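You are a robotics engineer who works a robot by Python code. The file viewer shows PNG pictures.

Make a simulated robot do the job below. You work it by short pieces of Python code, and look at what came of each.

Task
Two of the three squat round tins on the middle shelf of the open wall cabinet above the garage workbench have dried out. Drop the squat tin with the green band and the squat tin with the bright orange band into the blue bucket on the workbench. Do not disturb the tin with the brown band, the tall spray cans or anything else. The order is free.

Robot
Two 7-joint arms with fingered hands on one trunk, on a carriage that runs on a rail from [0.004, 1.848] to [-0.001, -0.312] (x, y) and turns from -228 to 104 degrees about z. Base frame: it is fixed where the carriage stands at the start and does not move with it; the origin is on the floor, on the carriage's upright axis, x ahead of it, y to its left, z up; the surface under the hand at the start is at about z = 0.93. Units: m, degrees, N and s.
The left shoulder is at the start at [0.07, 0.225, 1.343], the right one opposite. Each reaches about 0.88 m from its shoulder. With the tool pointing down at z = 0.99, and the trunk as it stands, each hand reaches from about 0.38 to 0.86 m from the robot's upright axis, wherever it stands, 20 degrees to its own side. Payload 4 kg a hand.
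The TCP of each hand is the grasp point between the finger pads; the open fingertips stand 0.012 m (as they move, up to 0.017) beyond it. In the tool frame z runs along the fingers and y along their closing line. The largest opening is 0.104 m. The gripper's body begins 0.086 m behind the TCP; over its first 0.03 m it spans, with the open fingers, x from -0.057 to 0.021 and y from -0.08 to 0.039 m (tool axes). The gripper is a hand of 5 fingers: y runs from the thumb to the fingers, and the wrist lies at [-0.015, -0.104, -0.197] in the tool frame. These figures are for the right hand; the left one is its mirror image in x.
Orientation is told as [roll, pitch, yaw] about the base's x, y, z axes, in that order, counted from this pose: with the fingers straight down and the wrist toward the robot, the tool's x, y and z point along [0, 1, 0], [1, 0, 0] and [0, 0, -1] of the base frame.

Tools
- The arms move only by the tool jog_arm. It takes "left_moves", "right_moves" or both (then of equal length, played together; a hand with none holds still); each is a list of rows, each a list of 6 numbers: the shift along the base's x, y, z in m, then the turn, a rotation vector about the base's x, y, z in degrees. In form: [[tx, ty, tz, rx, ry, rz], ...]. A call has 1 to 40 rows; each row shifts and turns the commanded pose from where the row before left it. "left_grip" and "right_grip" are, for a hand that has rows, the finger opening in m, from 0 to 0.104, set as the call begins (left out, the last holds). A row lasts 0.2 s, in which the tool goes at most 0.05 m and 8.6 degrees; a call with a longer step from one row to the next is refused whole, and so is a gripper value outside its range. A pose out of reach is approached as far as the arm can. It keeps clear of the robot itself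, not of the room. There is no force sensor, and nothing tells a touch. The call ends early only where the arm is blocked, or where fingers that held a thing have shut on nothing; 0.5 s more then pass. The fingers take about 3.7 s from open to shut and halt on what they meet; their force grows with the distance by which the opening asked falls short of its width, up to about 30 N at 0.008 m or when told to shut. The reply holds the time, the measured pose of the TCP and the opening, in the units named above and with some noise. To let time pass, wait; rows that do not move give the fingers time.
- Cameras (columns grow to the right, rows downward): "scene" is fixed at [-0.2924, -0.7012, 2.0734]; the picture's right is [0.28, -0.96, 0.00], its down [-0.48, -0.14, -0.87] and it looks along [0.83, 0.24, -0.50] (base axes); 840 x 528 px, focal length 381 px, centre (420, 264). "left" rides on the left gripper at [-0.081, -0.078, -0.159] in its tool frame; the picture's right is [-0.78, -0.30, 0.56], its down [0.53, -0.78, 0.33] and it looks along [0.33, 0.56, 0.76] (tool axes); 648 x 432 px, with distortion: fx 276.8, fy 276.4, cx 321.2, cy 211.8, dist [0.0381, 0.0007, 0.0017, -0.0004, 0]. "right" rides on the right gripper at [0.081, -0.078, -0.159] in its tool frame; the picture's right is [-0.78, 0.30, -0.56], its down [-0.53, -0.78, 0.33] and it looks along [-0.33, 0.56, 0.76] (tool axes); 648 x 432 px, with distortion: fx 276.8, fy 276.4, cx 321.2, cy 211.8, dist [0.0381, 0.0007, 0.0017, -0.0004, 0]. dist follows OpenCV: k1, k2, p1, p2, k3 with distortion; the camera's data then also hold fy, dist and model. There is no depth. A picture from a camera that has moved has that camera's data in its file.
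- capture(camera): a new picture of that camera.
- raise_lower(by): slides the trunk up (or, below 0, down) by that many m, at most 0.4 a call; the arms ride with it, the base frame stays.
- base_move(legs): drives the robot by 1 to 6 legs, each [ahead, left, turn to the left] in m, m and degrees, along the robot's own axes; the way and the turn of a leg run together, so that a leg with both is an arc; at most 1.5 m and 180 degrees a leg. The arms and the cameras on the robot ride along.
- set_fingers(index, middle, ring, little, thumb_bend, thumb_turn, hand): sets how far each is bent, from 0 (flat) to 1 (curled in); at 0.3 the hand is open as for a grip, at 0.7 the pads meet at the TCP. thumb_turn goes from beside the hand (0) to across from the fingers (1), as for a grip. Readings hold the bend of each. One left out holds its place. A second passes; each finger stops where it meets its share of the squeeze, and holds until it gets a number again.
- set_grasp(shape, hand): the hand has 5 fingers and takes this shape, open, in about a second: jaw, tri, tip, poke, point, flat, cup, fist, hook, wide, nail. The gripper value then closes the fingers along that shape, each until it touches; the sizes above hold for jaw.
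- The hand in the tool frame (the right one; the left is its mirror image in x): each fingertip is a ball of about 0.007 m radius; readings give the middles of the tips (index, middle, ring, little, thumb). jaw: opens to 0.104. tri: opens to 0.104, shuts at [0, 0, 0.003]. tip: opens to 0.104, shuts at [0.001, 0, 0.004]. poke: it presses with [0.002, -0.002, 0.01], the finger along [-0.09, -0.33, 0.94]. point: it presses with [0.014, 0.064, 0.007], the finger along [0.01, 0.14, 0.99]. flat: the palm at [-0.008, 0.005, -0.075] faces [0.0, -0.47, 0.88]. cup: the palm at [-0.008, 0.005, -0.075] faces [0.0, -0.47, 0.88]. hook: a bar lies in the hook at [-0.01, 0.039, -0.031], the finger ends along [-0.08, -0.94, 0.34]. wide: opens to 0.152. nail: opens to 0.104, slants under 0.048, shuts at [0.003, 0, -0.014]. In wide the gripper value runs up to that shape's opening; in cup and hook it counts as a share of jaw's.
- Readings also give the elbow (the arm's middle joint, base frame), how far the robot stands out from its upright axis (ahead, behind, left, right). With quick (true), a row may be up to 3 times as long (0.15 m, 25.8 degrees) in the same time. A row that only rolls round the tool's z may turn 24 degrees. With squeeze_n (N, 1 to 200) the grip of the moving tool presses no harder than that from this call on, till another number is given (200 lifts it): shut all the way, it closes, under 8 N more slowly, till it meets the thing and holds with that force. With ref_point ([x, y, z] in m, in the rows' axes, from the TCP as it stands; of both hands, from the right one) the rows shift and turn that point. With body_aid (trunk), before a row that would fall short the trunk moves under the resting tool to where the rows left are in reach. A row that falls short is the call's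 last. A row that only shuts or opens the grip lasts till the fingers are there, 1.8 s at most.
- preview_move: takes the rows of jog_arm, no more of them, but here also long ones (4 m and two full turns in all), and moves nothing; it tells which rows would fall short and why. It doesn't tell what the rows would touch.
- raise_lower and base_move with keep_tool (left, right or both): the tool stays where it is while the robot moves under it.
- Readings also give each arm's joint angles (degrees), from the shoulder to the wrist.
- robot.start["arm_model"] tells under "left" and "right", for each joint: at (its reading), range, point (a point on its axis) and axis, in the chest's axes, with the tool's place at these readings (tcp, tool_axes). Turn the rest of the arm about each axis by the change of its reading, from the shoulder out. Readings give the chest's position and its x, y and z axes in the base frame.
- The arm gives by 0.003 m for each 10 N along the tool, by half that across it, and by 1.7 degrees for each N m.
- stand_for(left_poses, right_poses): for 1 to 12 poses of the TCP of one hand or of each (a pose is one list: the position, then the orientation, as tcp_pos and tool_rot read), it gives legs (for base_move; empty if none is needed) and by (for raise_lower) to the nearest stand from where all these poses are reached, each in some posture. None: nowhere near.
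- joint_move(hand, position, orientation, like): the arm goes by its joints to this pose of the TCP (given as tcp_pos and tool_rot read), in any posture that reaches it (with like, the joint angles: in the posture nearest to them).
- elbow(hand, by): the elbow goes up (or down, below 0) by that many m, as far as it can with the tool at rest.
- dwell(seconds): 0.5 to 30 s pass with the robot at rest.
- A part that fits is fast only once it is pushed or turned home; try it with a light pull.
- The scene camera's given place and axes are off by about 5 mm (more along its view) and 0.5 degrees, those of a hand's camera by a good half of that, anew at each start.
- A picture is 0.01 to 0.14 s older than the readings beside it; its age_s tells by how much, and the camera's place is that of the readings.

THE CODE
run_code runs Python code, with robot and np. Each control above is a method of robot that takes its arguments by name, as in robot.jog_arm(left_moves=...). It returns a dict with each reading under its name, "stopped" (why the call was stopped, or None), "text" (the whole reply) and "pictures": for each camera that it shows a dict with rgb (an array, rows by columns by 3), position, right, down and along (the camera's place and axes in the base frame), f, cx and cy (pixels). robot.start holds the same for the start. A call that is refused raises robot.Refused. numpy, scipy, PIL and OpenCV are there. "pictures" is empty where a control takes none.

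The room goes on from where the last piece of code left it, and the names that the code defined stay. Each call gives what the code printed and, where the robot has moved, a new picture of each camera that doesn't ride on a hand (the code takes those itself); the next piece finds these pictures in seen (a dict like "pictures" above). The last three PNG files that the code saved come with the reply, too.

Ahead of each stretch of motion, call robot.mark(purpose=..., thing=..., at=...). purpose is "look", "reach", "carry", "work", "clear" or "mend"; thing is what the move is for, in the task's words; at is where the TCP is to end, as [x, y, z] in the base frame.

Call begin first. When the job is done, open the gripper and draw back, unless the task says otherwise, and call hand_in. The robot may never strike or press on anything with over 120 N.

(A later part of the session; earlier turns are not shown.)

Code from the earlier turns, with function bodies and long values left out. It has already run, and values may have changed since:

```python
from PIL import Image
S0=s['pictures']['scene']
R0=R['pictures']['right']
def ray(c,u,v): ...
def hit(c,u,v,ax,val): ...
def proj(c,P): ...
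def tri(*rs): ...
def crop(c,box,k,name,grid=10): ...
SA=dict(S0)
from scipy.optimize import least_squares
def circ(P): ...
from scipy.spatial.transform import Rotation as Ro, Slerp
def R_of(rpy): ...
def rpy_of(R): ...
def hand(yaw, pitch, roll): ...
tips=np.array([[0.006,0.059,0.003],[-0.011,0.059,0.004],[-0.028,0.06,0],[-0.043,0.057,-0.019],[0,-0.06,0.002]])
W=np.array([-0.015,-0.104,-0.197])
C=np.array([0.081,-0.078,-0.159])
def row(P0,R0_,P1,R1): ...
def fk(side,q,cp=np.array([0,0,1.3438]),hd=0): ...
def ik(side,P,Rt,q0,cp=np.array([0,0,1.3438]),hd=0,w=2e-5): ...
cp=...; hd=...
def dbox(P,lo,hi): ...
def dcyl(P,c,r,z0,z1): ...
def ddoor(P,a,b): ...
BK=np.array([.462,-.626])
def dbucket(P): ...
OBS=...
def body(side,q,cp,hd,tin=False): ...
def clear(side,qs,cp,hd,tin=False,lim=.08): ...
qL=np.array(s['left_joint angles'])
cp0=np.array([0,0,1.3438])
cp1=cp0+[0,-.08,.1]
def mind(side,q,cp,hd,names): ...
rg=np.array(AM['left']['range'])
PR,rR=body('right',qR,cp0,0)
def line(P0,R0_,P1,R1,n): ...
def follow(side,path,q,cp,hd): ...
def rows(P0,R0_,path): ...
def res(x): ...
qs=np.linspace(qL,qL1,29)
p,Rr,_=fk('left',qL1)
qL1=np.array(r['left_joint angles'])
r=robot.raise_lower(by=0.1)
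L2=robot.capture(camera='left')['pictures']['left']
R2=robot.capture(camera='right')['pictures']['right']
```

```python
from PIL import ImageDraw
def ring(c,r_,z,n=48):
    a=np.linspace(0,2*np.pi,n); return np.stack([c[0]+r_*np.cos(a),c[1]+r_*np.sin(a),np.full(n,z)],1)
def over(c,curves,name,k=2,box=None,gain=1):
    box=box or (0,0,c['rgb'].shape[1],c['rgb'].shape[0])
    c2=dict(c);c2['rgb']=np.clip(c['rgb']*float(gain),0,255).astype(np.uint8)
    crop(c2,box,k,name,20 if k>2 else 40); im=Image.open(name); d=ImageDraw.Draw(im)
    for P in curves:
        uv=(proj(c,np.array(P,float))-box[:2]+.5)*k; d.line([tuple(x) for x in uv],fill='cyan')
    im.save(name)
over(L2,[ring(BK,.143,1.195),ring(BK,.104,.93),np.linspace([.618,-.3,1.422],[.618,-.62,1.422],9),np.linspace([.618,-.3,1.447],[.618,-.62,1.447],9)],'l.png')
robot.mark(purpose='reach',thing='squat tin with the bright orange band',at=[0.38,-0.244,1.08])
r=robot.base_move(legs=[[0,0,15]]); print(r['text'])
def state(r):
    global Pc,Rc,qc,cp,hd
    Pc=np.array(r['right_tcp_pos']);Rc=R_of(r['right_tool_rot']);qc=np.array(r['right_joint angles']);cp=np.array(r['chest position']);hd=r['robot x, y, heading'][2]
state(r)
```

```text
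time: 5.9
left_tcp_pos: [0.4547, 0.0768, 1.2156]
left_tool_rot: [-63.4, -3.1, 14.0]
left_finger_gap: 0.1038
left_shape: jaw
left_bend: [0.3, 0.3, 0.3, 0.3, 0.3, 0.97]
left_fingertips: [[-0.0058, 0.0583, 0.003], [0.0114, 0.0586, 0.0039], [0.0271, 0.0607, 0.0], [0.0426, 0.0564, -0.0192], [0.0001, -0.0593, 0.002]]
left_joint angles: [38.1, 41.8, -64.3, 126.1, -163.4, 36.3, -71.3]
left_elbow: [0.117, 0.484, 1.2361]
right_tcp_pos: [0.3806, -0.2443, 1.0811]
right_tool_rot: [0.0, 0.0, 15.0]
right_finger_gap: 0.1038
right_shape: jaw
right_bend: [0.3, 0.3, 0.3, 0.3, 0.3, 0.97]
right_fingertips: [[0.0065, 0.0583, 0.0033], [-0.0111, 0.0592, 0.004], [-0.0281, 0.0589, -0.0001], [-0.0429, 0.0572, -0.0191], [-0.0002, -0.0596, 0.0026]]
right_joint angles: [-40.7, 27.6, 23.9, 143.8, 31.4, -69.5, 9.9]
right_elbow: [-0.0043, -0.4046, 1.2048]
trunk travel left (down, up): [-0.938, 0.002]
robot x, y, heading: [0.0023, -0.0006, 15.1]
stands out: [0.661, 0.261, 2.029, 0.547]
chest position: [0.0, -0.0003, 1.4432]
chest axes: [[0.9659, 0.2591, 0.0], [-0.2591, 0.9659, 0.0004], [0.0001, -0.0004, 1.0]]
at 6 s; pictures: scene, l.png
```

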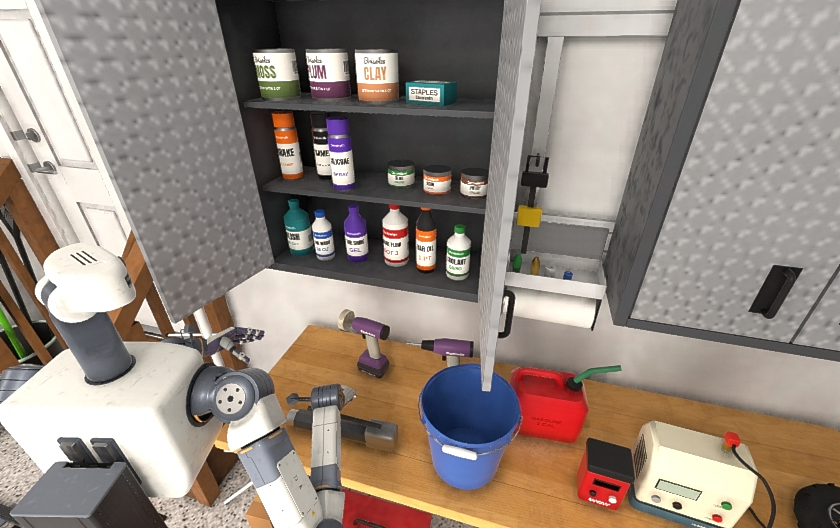

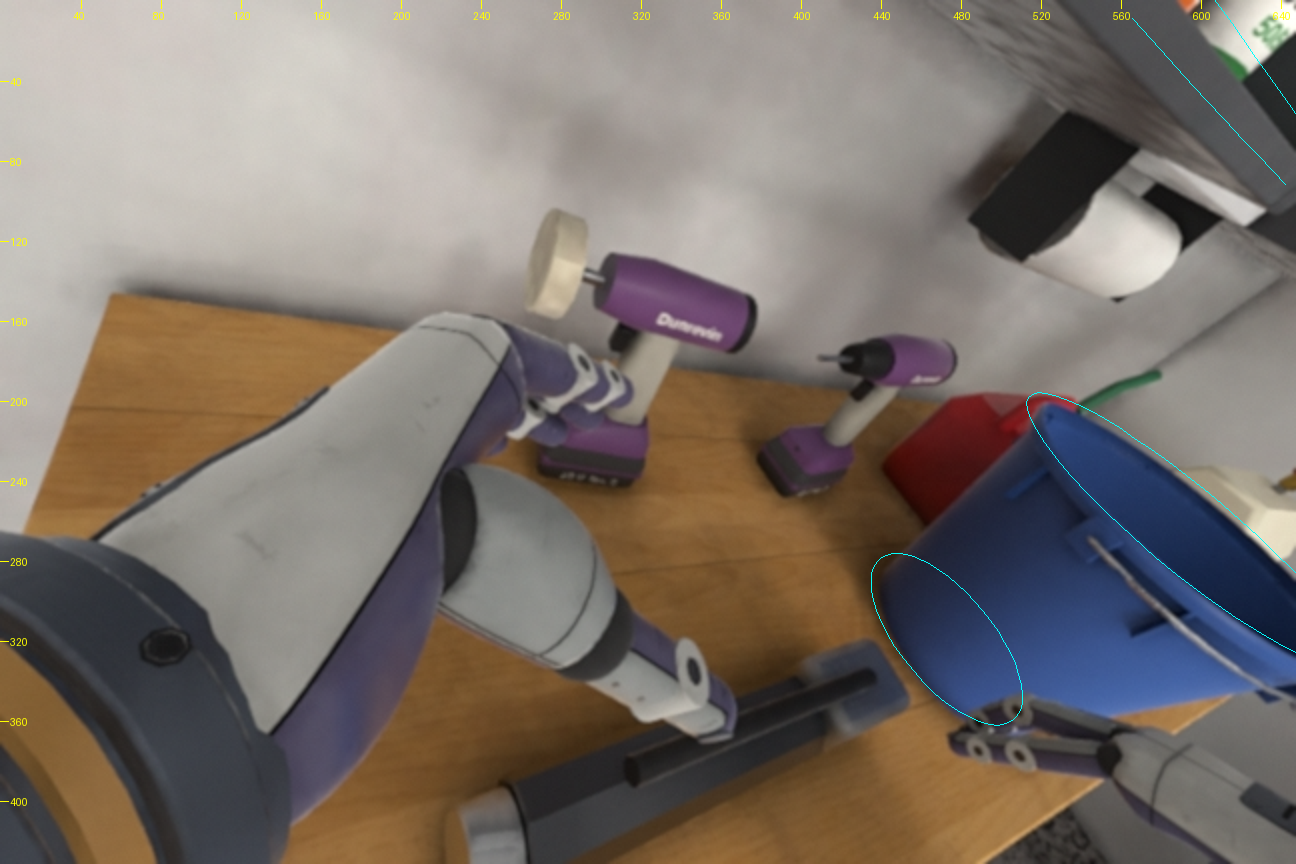

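```python
BK=np.array([.448,-.626]); ZS=1.685
OBS['bot']=lambda P:dbox(P,[.61,-.62,1.405],[.9,.1,1.44])
def ddoor(P,a,b):
    a=np.array(a);b=np.array(b);Ln=np.linalg.norm(b-a);e=(b-a)/Ln;n=np.array([-e[1],e[0]])
    Q=np.stack([(P[:,:2]-a)@e,(P[:,:2]-a)@n,P[:,2]],1); return dbox(Q,[0,-.01,1.405],[Ln+.01,.01,2.3])
from math import comb
def bez(ctrl,Rs,ts=None,step=.042,ang=7.5,ease=(True,True)):
    ctrl=np.array(ctrl,float);n=len(ctrl)-1;t=np.linspace(0,1,600)
    P=sum(comb(n,i)*((1-t)**(n-i)*t**i)[:,None]*ctrl[i] for i in range(n+1))
    return resample(P,Rs,ts,step,ang,ease)
def resample(P,Rs,ts=None,step=.042,ang=7.5,ease=(True,True)):
    ds=np.linalg.norm(np.diff(P,axis=0),axis=1);sa=np.r_[0,np.cumsum(ds)];u=sa/sa[-1]
    sl=Slerp(ts if ts is not None else np.linspace(0,1,len(Rs)),Ro.from_matrix(Rs));RR=sl(u)
    da=np.degrees((RR[1:]*RR[:-1].inv()).magnitude())
    st=step(P[1:]) if callable(step) else step
    c=np.maximum(ds/st,da/ang);k=np.r_[0,np.cumsum(c)]
    f=np.ones(len(c))
    if ease[0]: f=np.minimum(f,np.sqrt(.15+k[1:]/1.2))
    if ease[1]: f=np.minimum(f,np.sqrt(.1+(k[-1]-k[1:])/1.5))
    k=np.r_[0,np.cumsum(c/f)];N=int(np.ceil(k[-1]))
    uu=np.clip(np.interp(np.arange(1,N+1)/N*k[-1],k,u),0,1)
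    return [(np.array([np.interp(x,u,P[:,j]) for j in range(3)]),sl(x).as_matrix()) for x in uu]
Rgo=hand(-15,20,7)
path=bez([Pc,[.56,-.31,1.12],[.53,-.40,1.40],[.55,-.38,1.755]],[Rc,Rgo,Rgo],[0,.92,1])
qs,e=follow('right',path,qc,cp,hd); print(len(path),e,clear('right',qs,cp,hd,lim=.12))
for q,(P,_) in zip(qs,path): pts=fk('right',q,cp,hd)[2]; print(P.round(3),q.round(0),pts[3].round(2),np.linalg.norm(pts[5]-pts[1]).round(3))
print(robot.preview_move(right_moves=rows(Pc,Rc,path))['text'])
```

```text
20 0.018801930062689588 {'gun': (0.058, 0), 'bucket': (0.063, 12), 'bot': (0.029, 9), 'bottles': (0.082, 10), 'doorR': (0.096, 14), 'mid': (0.065, 17)}
[ 0.402 -0.253  1.087] [-38.  27.  26. 142.  32. -69.  12.] [ 0.  -0.4  1.2] 0.254
[ 0.434 -0.267  1.103] [-34.  27.  29. 140.  33. -68.  14.] [ 0.02 -0.4   1.19] 0.266
[ 0.462 -0.283  1.128] [-30.  27.  32. 138.  34. -69.  18.] [ 0.04 -0.39  1.18] 0.273
[ 0.483 -0.298  1.158] [-26.  27.  35. 138.  34. -70.  22.] [ 0.06 -0.39  1.17] 0.273
[ 0.499 -0.312  1.192] [-22.  27.  39. 139.  33. -73.  27.] [ 0.07 -0.39  1.16] 0.27
[ 0.511 -0.325  1.229] [-18.  28.  41. 140.  32. -76.  33.] [ 0.1  -0.38  1.16] 0.264
[ 0.52  -0.336  1.266] [-13.  29.  43. 141.  30. -80.  38.] [ 0.12 -0.38  1.16] 0.257
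[ 0.526 -0.346  1.305] [ -8.  31.  44. 142.  28. -85.  45.] [ 0.15 -0.39  1.16] 0.251
[ 0.531 -0.354  1.344] [ -2.  34.  43. 143.  25. -91.  51.] [ 0.19 -0.39  1.17] 0.246
[ 0.534 -0.361  1.383] [  5.  38.  41. 144.  21. -97.  58.] [ 0.22 -0.4   1.19] 0.245
[ 0.537 -0.367  1.423] [  12.   43.   38.  143.   18. -103.   64.] [ 0.25 -0.41  1.21] 0.247
[ 0.539 -0.372  1.463] [  21.   48.   32.  142.   14. -109.   71.] [ 0.28 -0.42  1.24] 0.254
[ 0.54  -0.376  1.503] [  31.   52.   24.  140.   11. -115.   77.] [ 0.31 -0.43  1.28] 0.266
[ 0.542 -0.379  1.543] [  32.   74.   15.  136.   23. -115.  104.] [ 0.27 -0.5   1.38] 0.284
[ 0.543 -0.381  1.583] [ 100.   86.  -56.  132.   32. -115.  120.] [ 0.25 -0.52  1.46] 0.307
[ 0.544 -0.383  1.623] [ 170.   78. -128.  126.   39. -115.  132.] [ 0.24 -0.51  1.53] 0.336
[ 0.546 -0.383  1.663] [ 170.   71. -128.  118.   41. -115.  138.] [ 0.24 -0.49  1.57] 0.372
[ 0.547 -0.382  1.704] [ 170.   64. -128.  110.   44. -115.  141.] [ 0.24 -0.48  1.6 ] 0.41
[ 0.549 -0.381  1.736] [ 170.   60. -126.  105.   45. -115.  138.] [ 0.24 -0.46  1.62] 0.433
[ 0.55  -0.38   1.755] [ 170.   58. -125.  102.   46. -115.  137.] [ 0.24 -0.46  1.63] 0.447
every row is in reach
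right fingertips at the last pose, as now bent (base frame): [[0.539, -0.436, 1.766], [0.534, -0.437, 1.75], [0.524, -0.437, 1.736], [0.502, -0.43, 1.728], [0.566, -0.323, 1.747]]
at 6 s; pictures: scene
```

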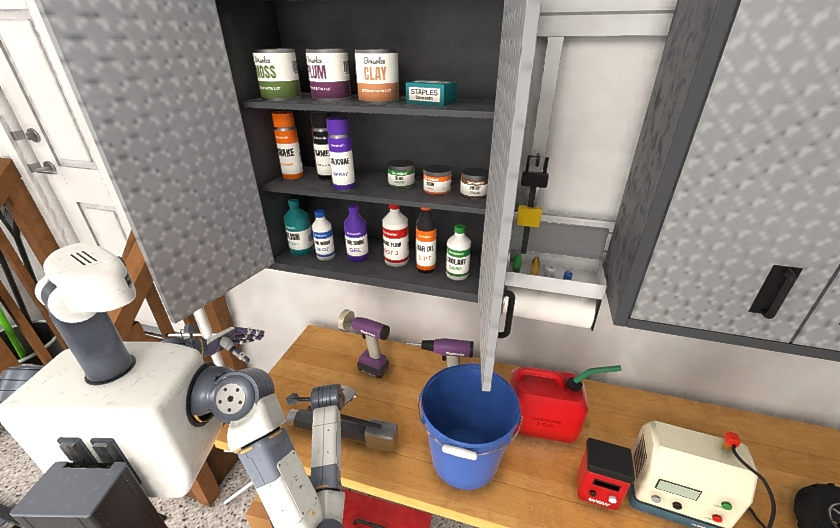

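```python
from scipy.interpolate import CubicSpline
def spl(Ps,Rs,**kw):
    Ps=np.array(Ps,float);k=np.r_[0,np.cumsum(np.linalg.norm(np.diff(Ps,axis=0),axis=1))];k/=k[-1]
    t=np.linspace(0,1,800);P=CubicSpline(k,Ps,bc_type='natural')(t)
    sa=np.r_[0,np.cumsum(np.linalg.norm(np.diff(P,axis=0),axis=1))];ts=np.interp(k,t,sa/sa[-1]);ts[0]=0;ts[-1]=1
    return resample(P,Rs,ts,**kw)
def show(path,tin=False,q=None,lim=.1):
    qs,e=follow('right',path,qc if q is None else q,cp,hd); print(len(path),round(e,4),clear('right',qs,cp,hd,tin,lim=lim))
    for q,(P,_) in zip(qs,path): pts=fk('right',q,cp,hd)[2]; print(P.round(3),q.round(0),pts[3].round(2),np.linalg.norm(pts[5]-pts[1]).round(3))
    return qs
Rm=hand(-25,5,10)
Rq=Slerp([0,1],Ro.from_matrix([Rc,Rm]))(.42).as_matrix()
path=spl([Pc,[.50,-.32,1.20],[.53,-.42,1.47],[.55,-.41,1.68],[.605,-.40,1.76]],[Rc,Rq,Rm,hand(-20,8,10),Rgo],ang=8)
qs=show(path)
print(robot.preview_move(right_moves=rows(Pc,Rc,path))['text'])
```

```text
26 0.0 {'gun': (0.061, 0), 'bucket': (0.089, 8), 'bot': (0.049, 16), 'bottles': (0.075, 23), 'mid': (0.054, 23)}
[ 0.392 -0.25   1.09 ] [-41.  26.  26. 144.  32. -67.  11.] [-0.01 -0.4   1.2 ] 0.244
[ 0.41  -0.26   1.104] [-40.  23.  29. 143.  31. -64.  13.] [-0.02 -0.38  1.19] 0.246
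[ 0.428 -0.27   1.119] [-38.  20.  32. 143.  31. -61.  15.] [-0.02 -0.37  1.18] 0.248
[ 0.445 -0.28   1.135] [-36.  16.  34. 143.  29. -58.  18.] [-0.01 -0.35  1.17] 0.25
[ 0.462 -0.29   1.151] [-33.  13.  35. 142.  27. -56.  20.] [-0.01 -0.33  1.16] 0.252
[ 0.477 -0.301  1.168] [-29.  10.  37. 142.  24. -54.  23.] [ 0.   -0.31  1.15] 0.254
[ 0.491 -0.312  1.186] [-25.   6.  38. 142.  21. -53.  26.] [ 0.01 -0.28  1.13] 0.255
[ 0.504 -0.324  1.207] [-21.   3.  39. 142.  18. -52.  29.] [ 0.03 -0.26  1.12] 0.255
[ 0.514 -0.337  1.231] [-16.   0.  41. 142.  14. -52.  32.] [ 0.05 -0.23  1.11] 0.253
[ 0.522 -0.35   1.256] [-10.  -2.  42. 142.   9. -52.  35.] [ 0.08 -0.21  1.11] 0.251
[ 0.528 -0.363  1.281] [ -4.  -5.  43. 143.   4. -52.  38.] [ 0.11 -0.19  1.1 ] 0.248
[ 0.532 -0.374  1.308] [  2.  -8.  44. 143.  -2. -53.  41.] [ 0.14 -0.16  1.11] 0.246
[ 0.534 -0.385  1.335] [  9. -10.  45. 144.  -8. -53.  44.] [ 0.18 -0.14  1.11] 0.244
[ 0.534 -0.395  1.363] [ 16. -13.  45. 144. -16. -52.  46.] [ 0.21 -0.11  1.13] 0.244
[ 0.534 -0.404  1.391] [ 24. -15.  45. 143. -24. -51.  49.] [ 0.25 -0.09  1.15] 0.246
[ 0.533 -0.411  1.419] [ 32. -18.  44. 142. -34. -50.  53.] [ 0.28 -0.06  1.17] 0.252
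[ 0.531 -0.417  1.448] [ 40. -21.  44. 140. -44. -47.  58.] [ 0.31 -0.04  1.21] 0.261
[ 0.529 -0.421  1.48 ] [ 48. -22.  43. 139. -54. -46.  62.] [ 0.33 -0.02  1.24] 0.271
[ 0.527 -0.423  1.521] [ 55. -18.  40. 138. -54. -53.  55.] [ 0.37 -0.04  1.27] 0.274
[ 0.527 -0.422  1.563] [ 63. -16.  37. 136. -56. -58.  50.] [ 0.4  -0.04  1.31] 0.285
[ 0.529 -0.419  1.604] [ 70. -14.  35. 132. -60. -62.  47.] [ 0.42 -0.05  1.35] 0.304
[ 0.537 -0.415  1.645] [ 77. -13.  32. 127. -64. -64.  46.] [ 0.43 -0.05  1.39] 0.331
[ 0.552 -0.41   1.683] [ 83. -11.  31. 120. -67. -66.  47.] [ 0.43 -0.06  1.42] 0.365
[ 0.573 -0.405  1.719] [ 91. -10.  30. 109. -73. -71.  49.] [ 0.44 -0.07  1.47] 0.415
[ 0.593 -0.402  1.745] [ 97.  -8.  30.  99. -77. -74.  51.] [ 0.44 -0.08  1.5 ] 0.458
[ 0.605 -0.4    1.76 ] [101.  -7.  30.  93. -79. -76.  53.] [ 0.44 -0.08  1.52] 0.484
every row is in reach
right fingertips at the last pose, as now bent (base frame): [[0.595, -0.456, 1.772], [0.589, -0.458, 1.756], [0.58, -0.457, 1.741], [0.558, -0.45, 1.733], [0.622, -0.344, 1.752]]
at 6 s; pictures: scene
```

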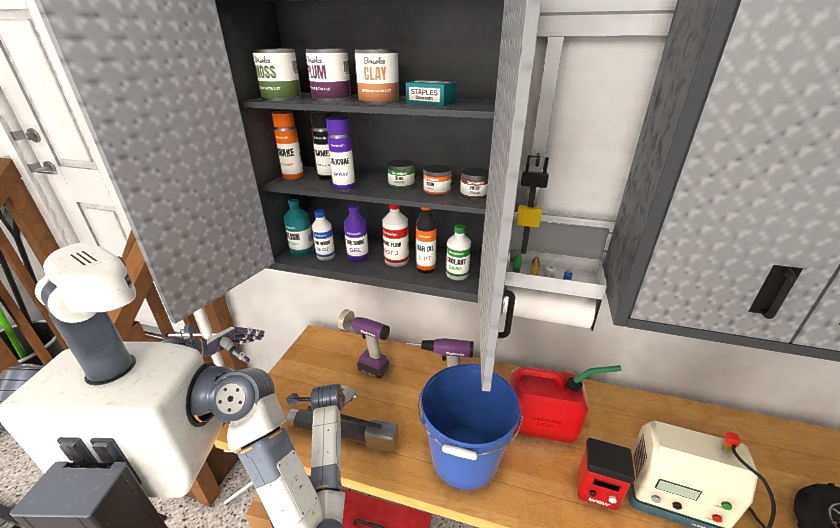

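```python
Rm=hand(-30,15,10)
Rq=Slerp([0,1],Ro.from_matrix([Rc,Rm]))(.36).as_matrix()
path=spl([Pc,[.505,-.325,1.19],[.53,-.43,1.47],[.55,-.415,1.68],[.605,-.40,1.755]],[Rc,Rq,Rm,hand(-20,13,9),Rgo],ang=8)
qs,e=follow('right',path,qc,cp,hd); cl=clear('right',qs,cp,hd,lim=.12); print(len(path),e,cl,qs[:,3].max(),qs[:,5].min())
t=robot.preview_move(right_moves=rows(Pc,Rc,path))['text']; print(t[:100])
def brief(r): print({k:r[k] for k in ('stopped','time','right_tcp_pos','right_tool_rot','right_finger_gap','right_bend','right_joint angles','right_elbow','chest position')})
if t.startswith('every') and min(v[0] for v in cl.values())>.035:
    robot.mark(purpose='reach',thing='squat tin with the bright orange band',at=path[-1][0].tolist())
    r=robot.jog_arm(right_moves=rows(Pc,Rc,path)); brief(r); state(r)
    R3=robot.capture(camera='right')['pictures']['right']; crop(R3,(0,0,648,432),2,'r.png',40)
```

```text
26 2.392703124923232e-06 {'gun': (0.061, 0), 'bucket': (0.087, 7), 'bot': (0.044, 16), 'bottles': (0.074, 23), 'mid': (0.053, 24), 'top': (0.116, 25)} 143.52173077747386 -87.13754354275193
every row is in reach
right fingertips at the last pose, as now bent (base frame): [[0.594, -0.456, 
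{'stopped': None, 'time': 11.8, 'right_tcp_pos': [0.6049, -0.4008, 1.7535], 'right_tool_rot': [70.1, -6.8, -104.9], 'right_finger_gap': 0.1038, 'right_bend': [0.3, 0.3, 0.3, 0.3, 0.3, 0.97], 'right_joint angles': [92.5, 15.1, 7.0, 94.0, -56.4, -98.6, 62.4], 'right_elbow': [0.4649, -0.2011, 1.4757], 'chest position': [-0.0001, -0.0001, 1.443]}
at 12 s; pictures: scene, r.png
```

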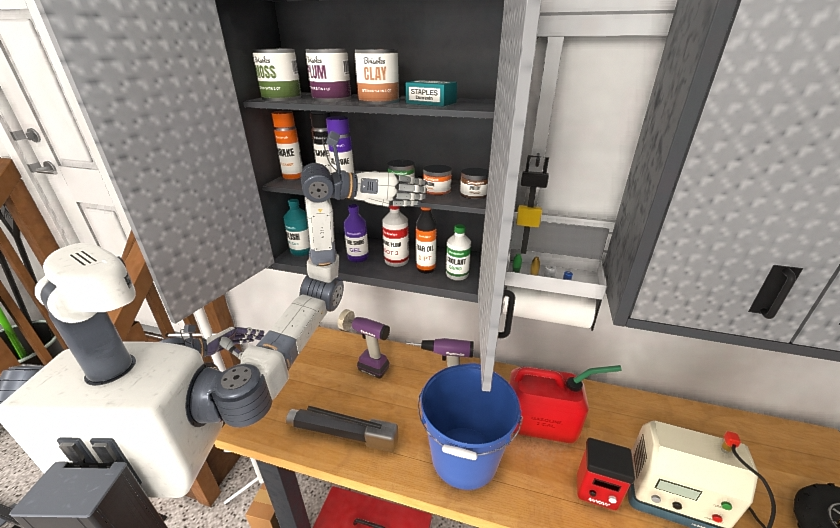

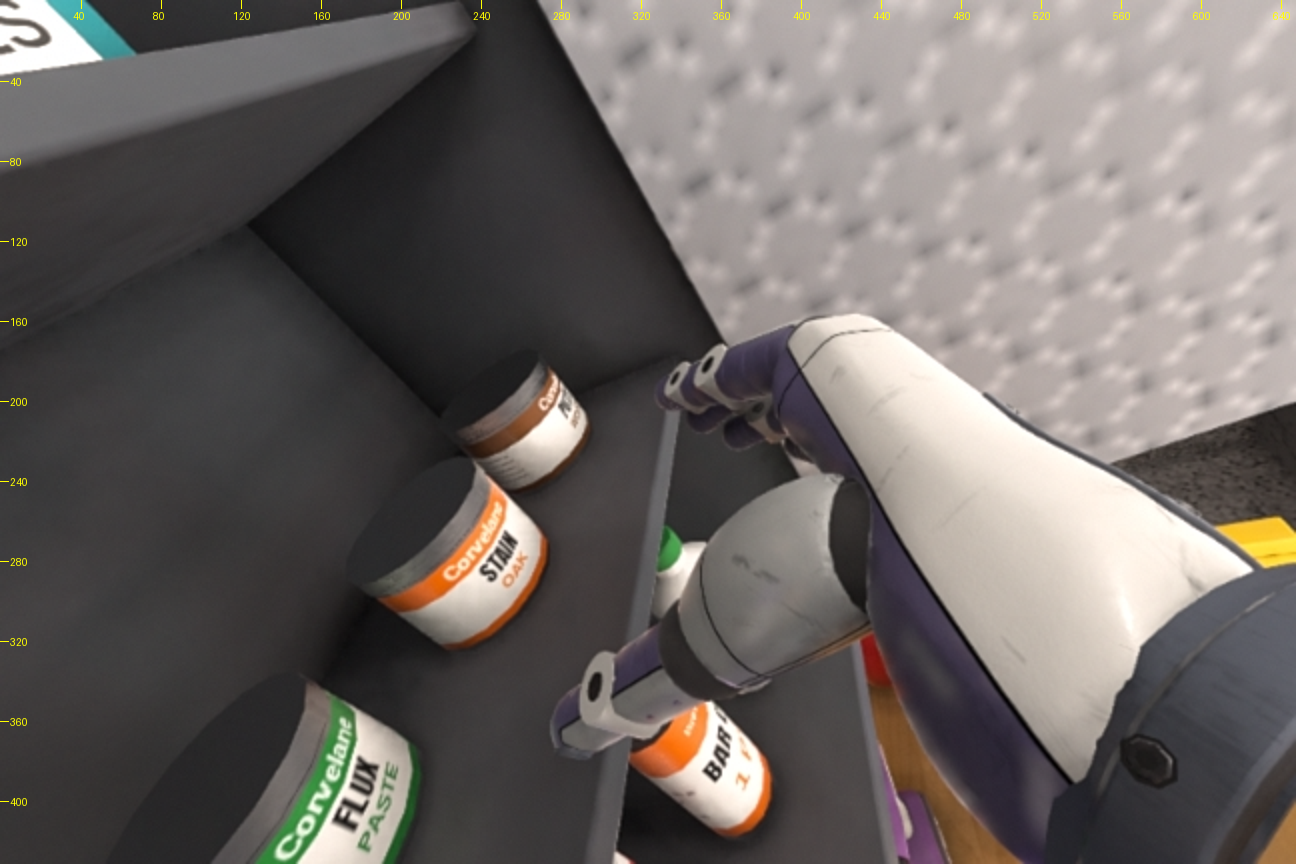

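```python
def cap(cam,n=5):
    ps=[robot.capture(camera=cam)['pictures'][cam] for i in range(n)]
    c=dict(ps[-1]); c['rgb']=np.mean([p['rgb'] for p in ps],0).astype(np.uint8)
    for k in ('position','right','down','along'): c[k]=np.mean([p[k] for p in ps],0)
    return c
def gam(c,g=.6):
    c2=dict(c); c2['rgb']=(255*np.clip((c['rgb']-15.)/200,0,1)**g).astype(np.uint8); return c2
R3=cap('right'); S3=cap('scene')
crop(gam(R3),(160,165,310,335),6,'a.png')
crop(gam(R3),(40,320,230,432),6,'b.png')
crop(gam(S3),(295,120,455,220),8,'c.png')
print(proj(S3,tips@Rc.T+Pc),proj(S3,[Pc+Rc@C,Pc+Rc@W]),proj(R3,tips@Rc.T+Pc),R3['position'],Pc+Rc@C)
```

```text
[[426.8754 186.2623]
 [426.5036 193.1887]
 [425.4599 200.0056]
 [419.985  205.7264]
 [388.0493 186.1689]] [[342.2613 144.5482]
 [320.1308 185.439 ]] [[332.7181 196.3701]
 [347.4825 208.0819]
 [365.6669 216.4049]
 [394.3934 221.6766]
 [284.7273 356.1161]] [ 0.5114 -0.2786  1.8739] [ 0.5109 -0.2797  1.8736]
at 12 s; pictures: a.png, b.png, c.png
```

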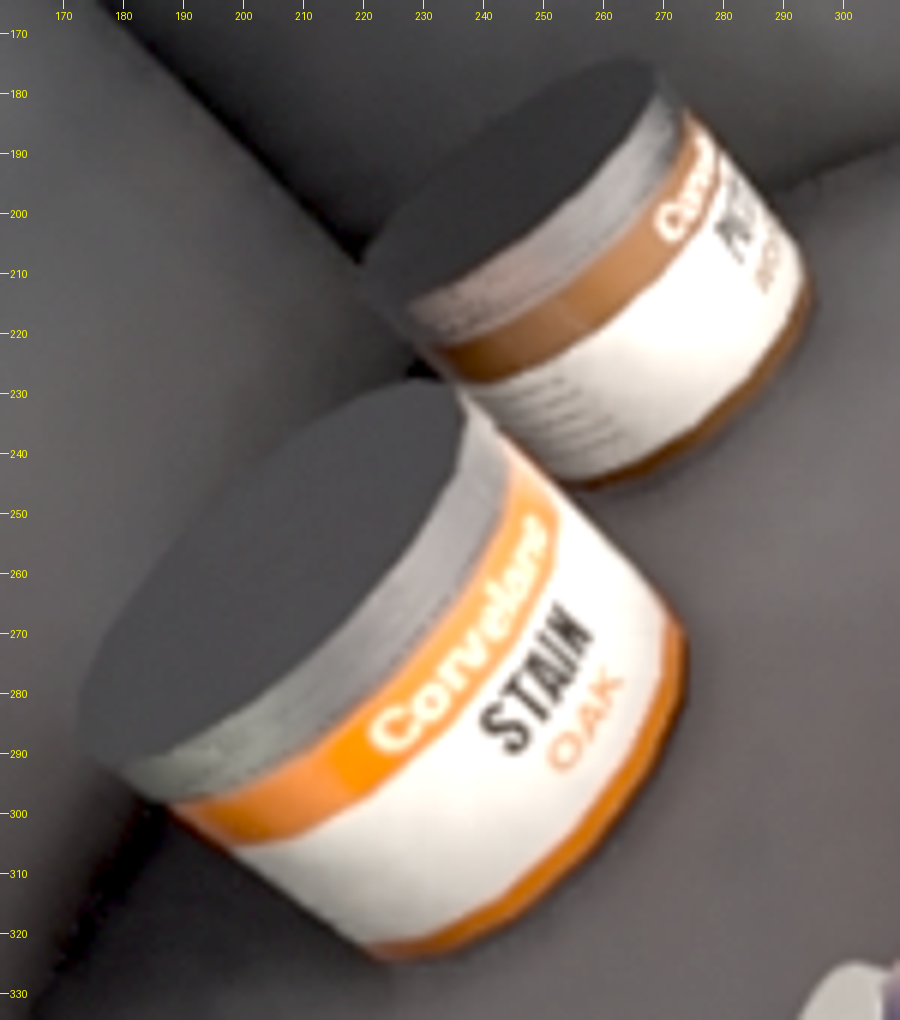

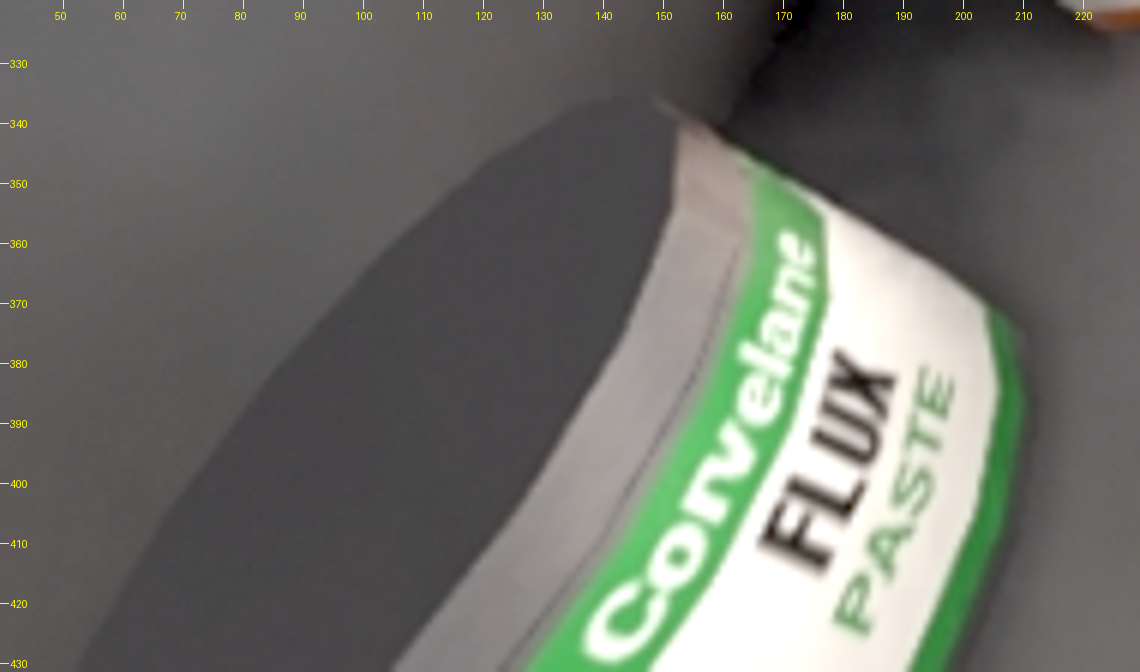

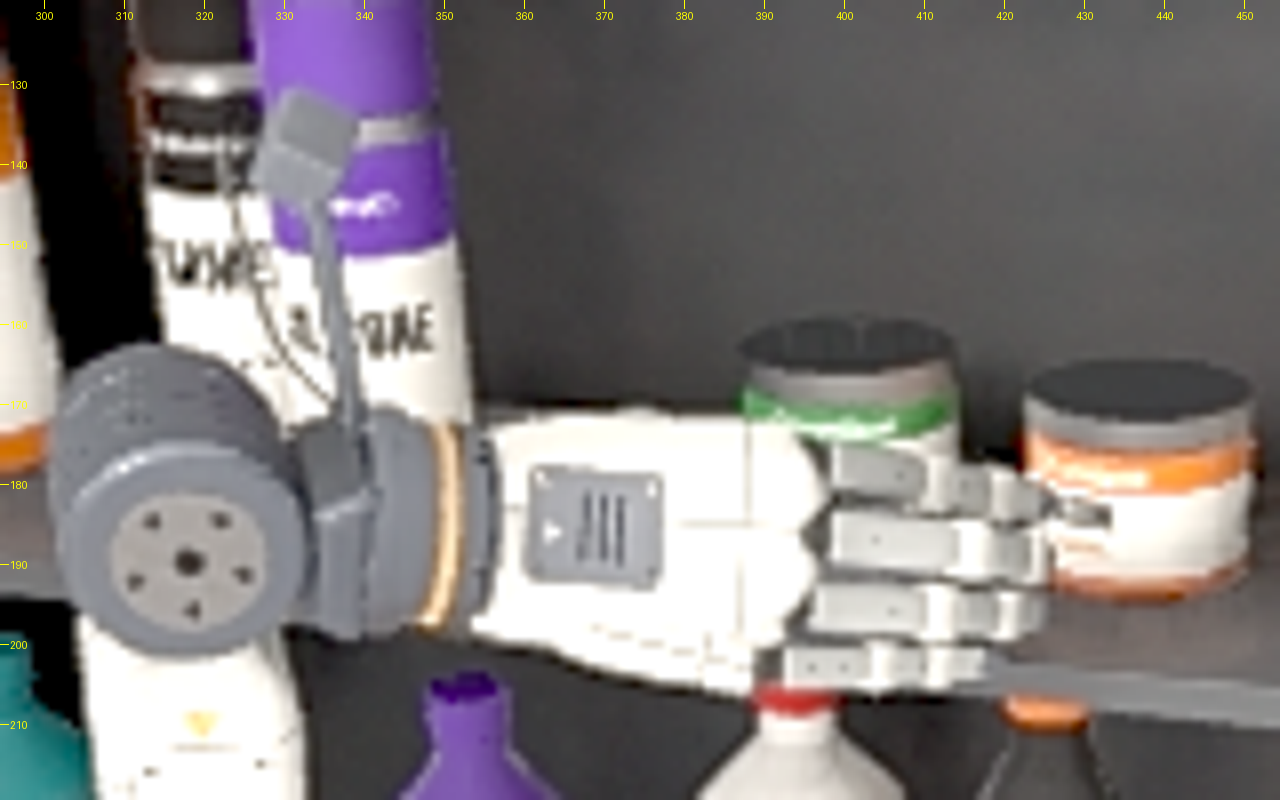

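```python
def corr(c,uv_obs,uv_true):
    a=ray(c,*uv_obs)[1];b=ray(c,*uv_true)[1];Rr=Ro.from_rotvec(np.cross(a,b)).as_matrix();c2=dict(c)
    for k in('right','down','along'): c2[k]=Rr@np.array(c[k])
    return c2
def SC(c): return corr(c,(400,185),(403.3,188.6))
Sc=SC(SA)
def px(pts,box,k): return [((x/k-.5)+box[0],(y/k-.5)+box[1]) for x,y in pts]
obs=[]
A=(160,165);B=(40,320);E=(370,140)
obs+=[('o',1,R3,px([(78,715),(100,640),(160,560),(250,470),(340,403),(420,379),(465,410),(455,475),(410,548),(335,635),(250,703),(170,752),(110,768)],A,6)),
('o',0,R3,px([(390,963),(450,957),(520,920),(595,845),(650,775),(686,700),(688,650)],A,6)),
('b',1,R3,px([(363,265),(400,205),(470,140),(560,78),(620,58),(656,85),(625,150),(560,215),(490,268),(415,302)],A,6)),
('b',0,R3,px([(590,493),(650,480),(720,440),(780,378),(812,310)],A,6)),
('g',1,R3,px([(80,660),(165,520),(270,380),(370,268),(480,165),(580,103),(645,95),(680,130),(673,208),(625,335),(525,500),(400,660)],B,6)),
('g',0,R3,px([(1022,345),(1030,410),(1008,535),(955,660)],B,6)),
('o',1,Sc,px([(477,257),(520,232),(610,224),(700,238),(738,264),(690,286),(610,293),(520,283)],E,9)),
('o',0,Sc,px([(481,460),(520,484),(600,496),(680,486),(727,458)],E,9)),
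('g',1,Sc,px([(160,210),(200,186),(280,176),(360,186),(400,212),(360,233),(280,241),(200,234)],E,9)),
('g',0,Sc,px([(164,400),(205,424),(280,434),(360,424),(403,398)],E,9)),
('b',1,Sc,px([(820,282),(860,258),(950,250),(1030,260),(1030,318),(950,322),(860,308)],E,9)),
('b',0,Sc,px([(814,488),(860,517),(940,530),(1020,520)],E,9))]
def fit(obs):
    ix=dict(o=0,g=2,b=4)
    def f(x):
        out=[]
        for n,top,c,pts in obs:
            uv=proj(c,ring(x[ix[n]:ix[n]+2],x[6],x[7]+top*x[8],180));pts=np.array(pts)
            a=uv[:-1];d=uv[1:]-a;t=np.clip(((pts[:,None]-a)*d).sum(2)/(d*d).sum(1),0,1)
            out+=list(np.linalg.norm(pts[:,None]-a-t[...,None]*d,axis=2).min(1))
        return np.array(out)
    r=least_squares(f,[.765,-.45,.79,-.33,.765,-.56,.042,1.685,.065],diff_step=1e-5); print(r.x,np.sqrt((r.fun**2).mean())); return r.x
X=fit(obs)
def tins(X,names='ogb'): return [ring(X[i:i+2],X[6],X[7]+t*X[8]) for n,i in zip('ogb',(0,2,4)) if n in names for t in(0,1)]
print('mid front',[hit(Sc,u,v,2,X[7]) for u,v in [(261.5,186.5),(360,196),(485,208.5)]],hit(R3,326,250,2,X[7]))
xf=hit(Sc,440,204,2,X[7])[0]
print('top under',hit(Sc,430,115,0,xf),hit(R3,120,50,0,xf),hit(R3,2,83,0,xf),hit(R3,237,18,0,xf))
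print('purple',hit(Sc,343,190.5,2,X[7]))
over(gam(R3),tins(X),'a.png',3,(0,150,400,432))
```

```text
[ 0.753  -0.4518  0.7783 -0.3316  0.7528 -0.5636  0.0409  1.6905  0.064 ] 0.6305583225679774
mid front [array([0.6371, 0.058 , 1.6905]), array([ 0.6464, -0.2578,  1.6905]), array([ 0.6538, -0.6097,  1.6905])] [ 0.647  -0.4806  1.6905]
top under [ 0.6513 -0.4572  1.9154] [ 0.6513 -0.4459  1.9155] [ 0.6513 -0.3796  1.9151] [ 0.6513 -0.6241  1.9139]
purple [ 0.6743 -0.1917  1.6905]
at 12 s; pictures: a.png
```

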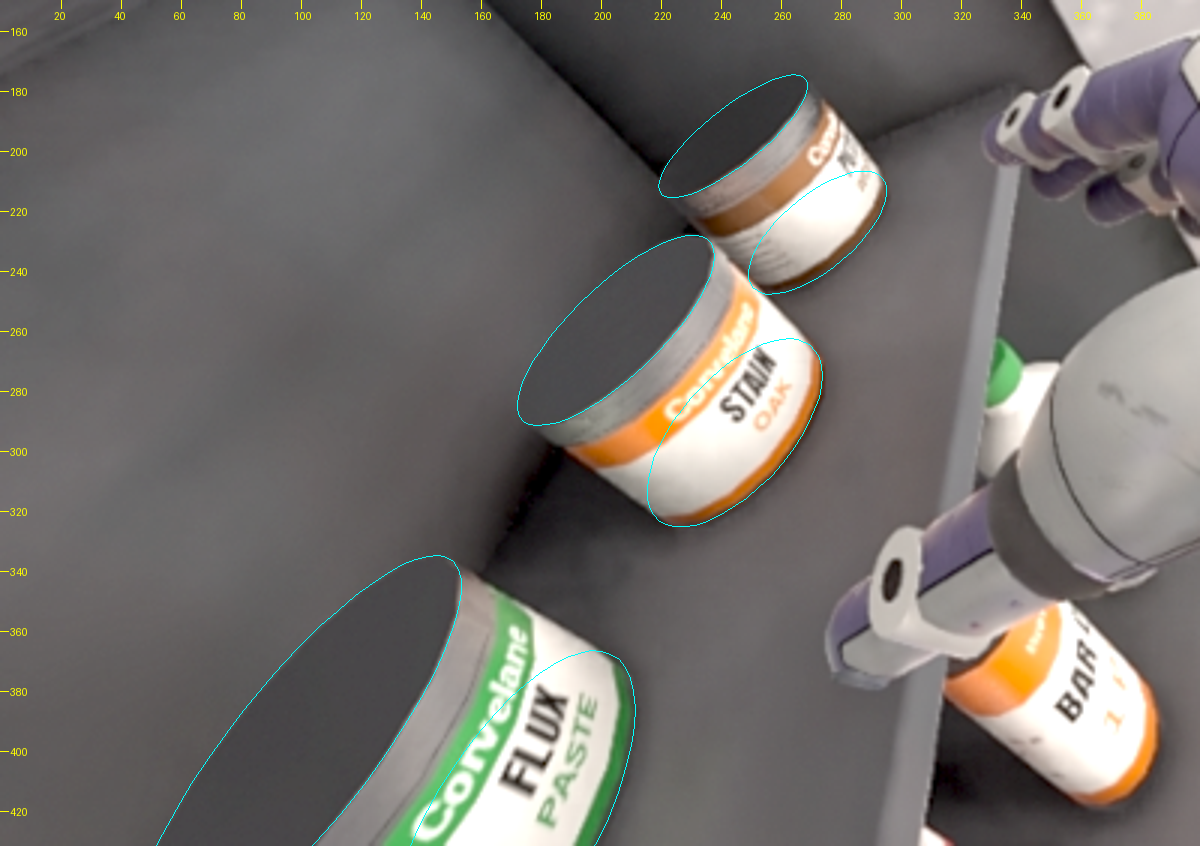

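```python
ZS=1.6905
OBS['purple']=lambda P:dcyl(P,[.703,-.177],.034,ZS,ZS+.2)
OBS['top']=lambda P:dbox(P,[.645,-.62,1.914],[.9,.1,1.935])
OBS['mid']=lambda P:dbox(P,[.645,-.62,ZS-.018],[.9,.1,ZS])
ao=np.array([np.cos(np.radians(-15)),np.sin(np.radians(-15)),0])
Go=np.array([X[0]+.001,X[1],ZS+.045])+.005*ao
Pcmd,Rcmd=path[-1]
Pe=Go-.05*ao+[0,0,.003]
path=bez([Pcmd,Pe-.05*ao+[0,0,.004],Pe],[Rcmd,Rgo],step=.028)
qs=show(path)
def go(path,**kw):
    global Pcmd,Rcmd,r
    r=robot.jog_arm(right_moves=rows(Pcmd,Rcmd,path),**kw); Pcmd,Rcmd=path[-1]; brief(r); state(r); print('cmd',Pcmd,'err',Pc-Pcmd)
robot.mark(purpose='reach',thing='squat tin with the bright orange band',at=Go.tolist())
go(path,right_grip=0.098)
print(r['right_fingertips'])
R4=cap('right'); S4=SC(cap('scene'))
over(gam(R4),tins(X),'r.png',2)
over(gam(S4),tins(X),'a.png',6,(300,100,500,230))
```

```text
6 0.0 {'bot': (0.088, 1), 'mid': (0.013, 5), 'bottles': (0.044, 5), 'top': (0.035, 5), 'purple': (0.091, 5), 'sideR': (0.099, 5)}
[ 0.617 -0.406  1.752] [ 92.  16.   8.  92. -56. -97.  64.] [ 0.47 -0.2   1.48] 0.487
[ 0.638 -0.415  1.748] [ 92.  16.   9.  89. -55. -94.  66.] [ 0.47 -0.21  1.47] 0.5
[ 0.66  -0.424  1.745] [ 92.  17.   9.  85. -54. -91.  69.] [ 0.47 -0.21  1.47] 0.515
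[ 0.682 -0.432  1.741] [ 92.  18.  10.  80. -54. -88.  72.] [ 0.46 -0.22  1.47] 0.53
[ 0.7   -0.437  1.739] [ 92.  18.  10.  76. -53. -86.  75.] [ 0.46 -0.22  1.48] 0.543
[ 0.711 -0.44   1.738] [ 93.  18.  10.  74. -53. -85.  76.] [ 0.46 -0.22  1.48] 0.551
{'stopped': None, 'time': 13.4, 'right_tcp_pos': [0.7106, -0.4383, 1.7387], 'right_tool_rot': [70.1, -6.9, -104.8], 'right_finger_gap': 0.0948, 'right_bend': [0.33, 0.32, 0.32, 0.33, 0.34, 0.98], 'right_joint angles': [92.8, 17.9, 10.5, 74.0, -53.7, -84.4, 76.1], 'right_elbow': [0.4642, -0.2224, 1.4785], 'chest position': [-0.0003, -0.0001, 1.4433]}
cmd [ 0.7106 -0.4401  1.7385] err [0.     0.0018 0.0002]
[[0.005, 0.0554, 0.0043], [-0.0111, 0.0554, 0.004], [-0.0269, 0.0563, 0.0], [-0.0429, 0.0547, -0.0178], [-0.0001, -0.0567, 0.0021]]
at 13 s; pictures: scene, r.png, a.png
```

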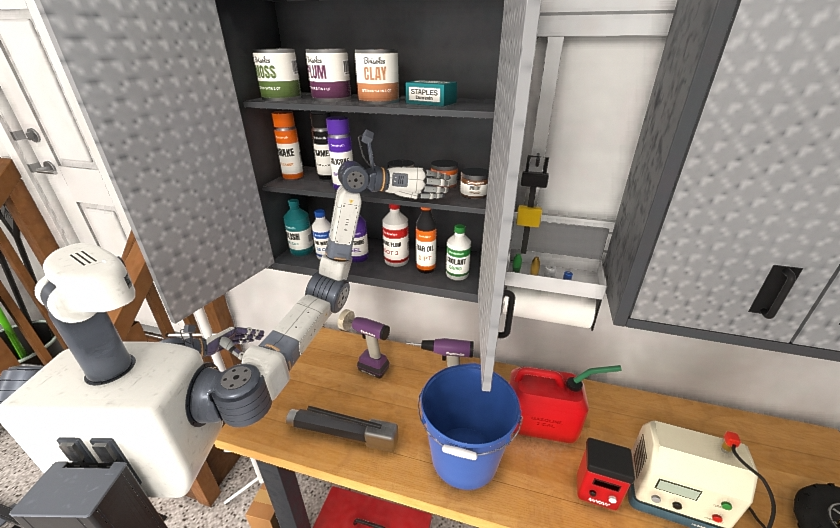

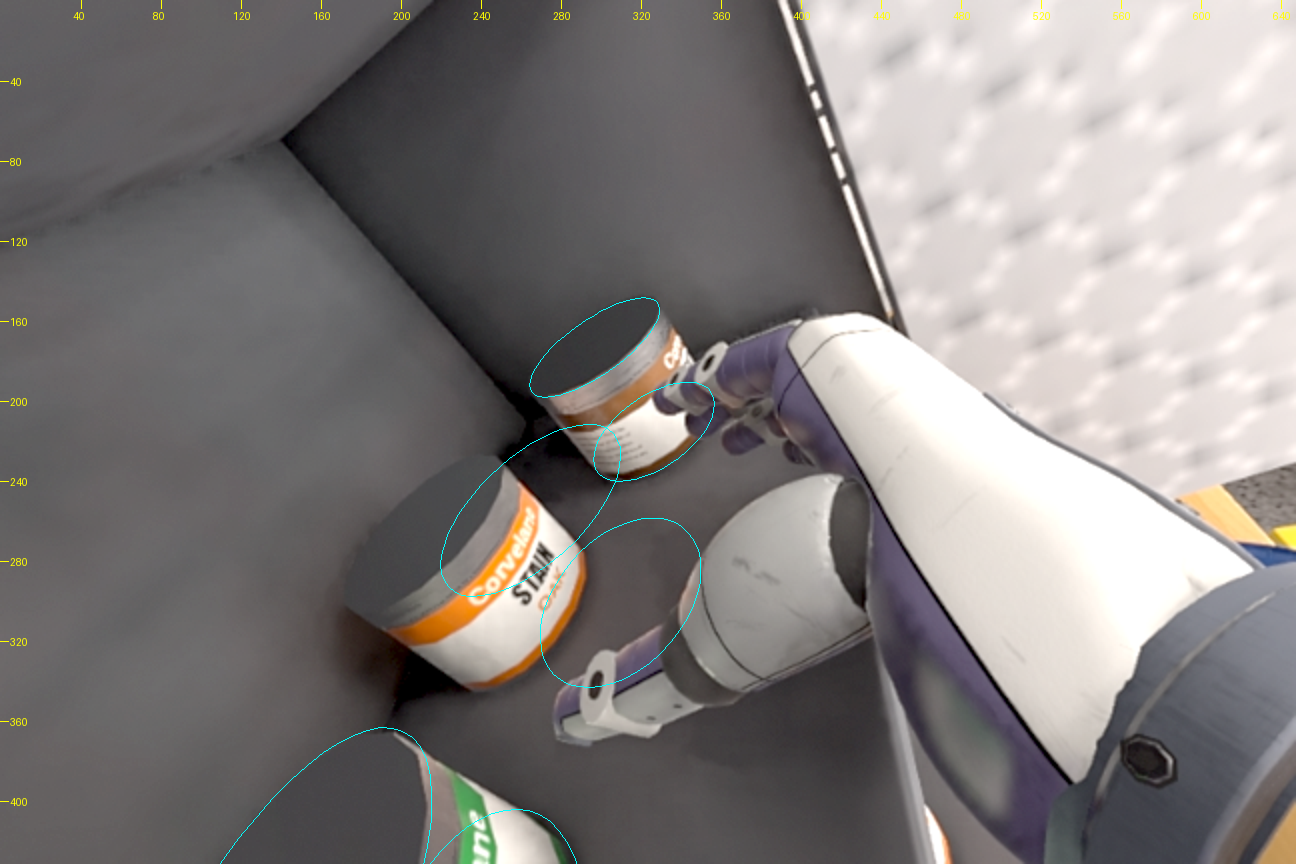

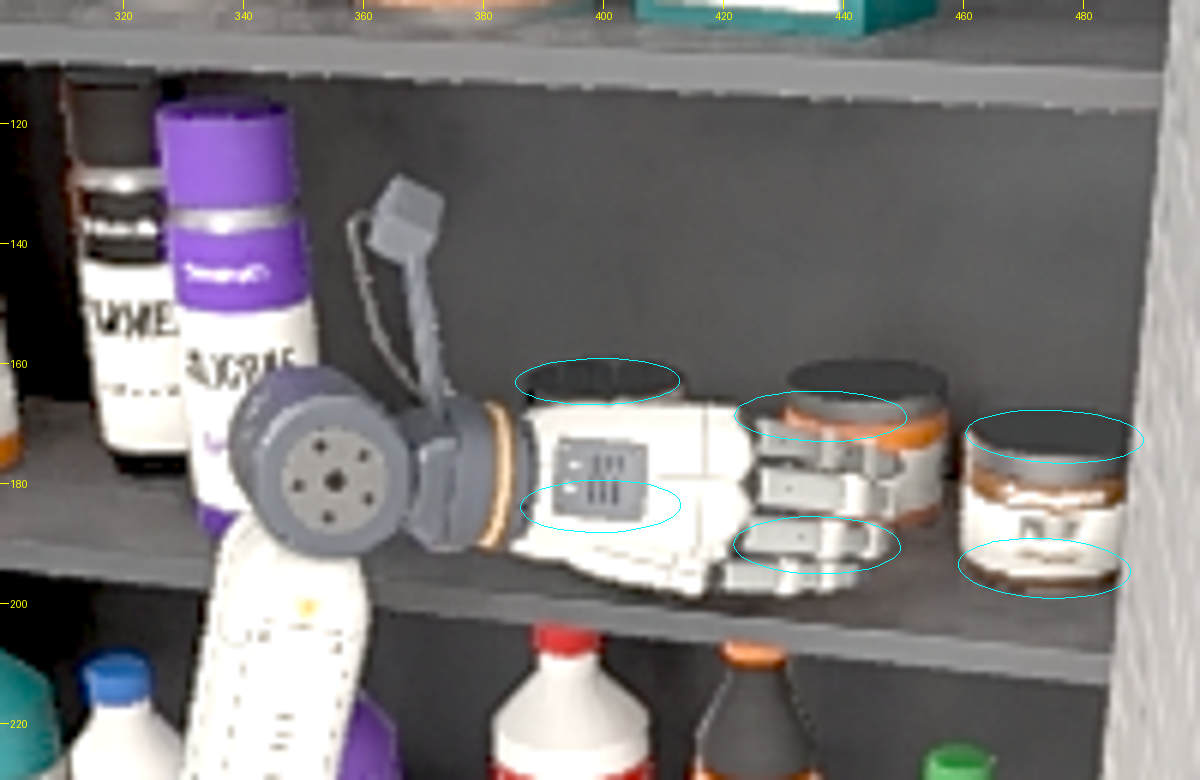

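```python
R5=cap('right'); S5=SC(cap('scene'))
crop(gam(R5),(160,215,310,360),7,'a.png')
crop(gam(S5),(410,145,490,205),12,'b.png')
print(np.abs(R5['rgb'].astype(int)-R4['rgb']).mean(),R5['position'],R4['position'])
```

```text
0.4136731252857796 [ 0.6173 -0.3166  1.8595] [ 0.6173 -0.3166  1.8595]
at 13 s; pictures: a.png, b.png
```

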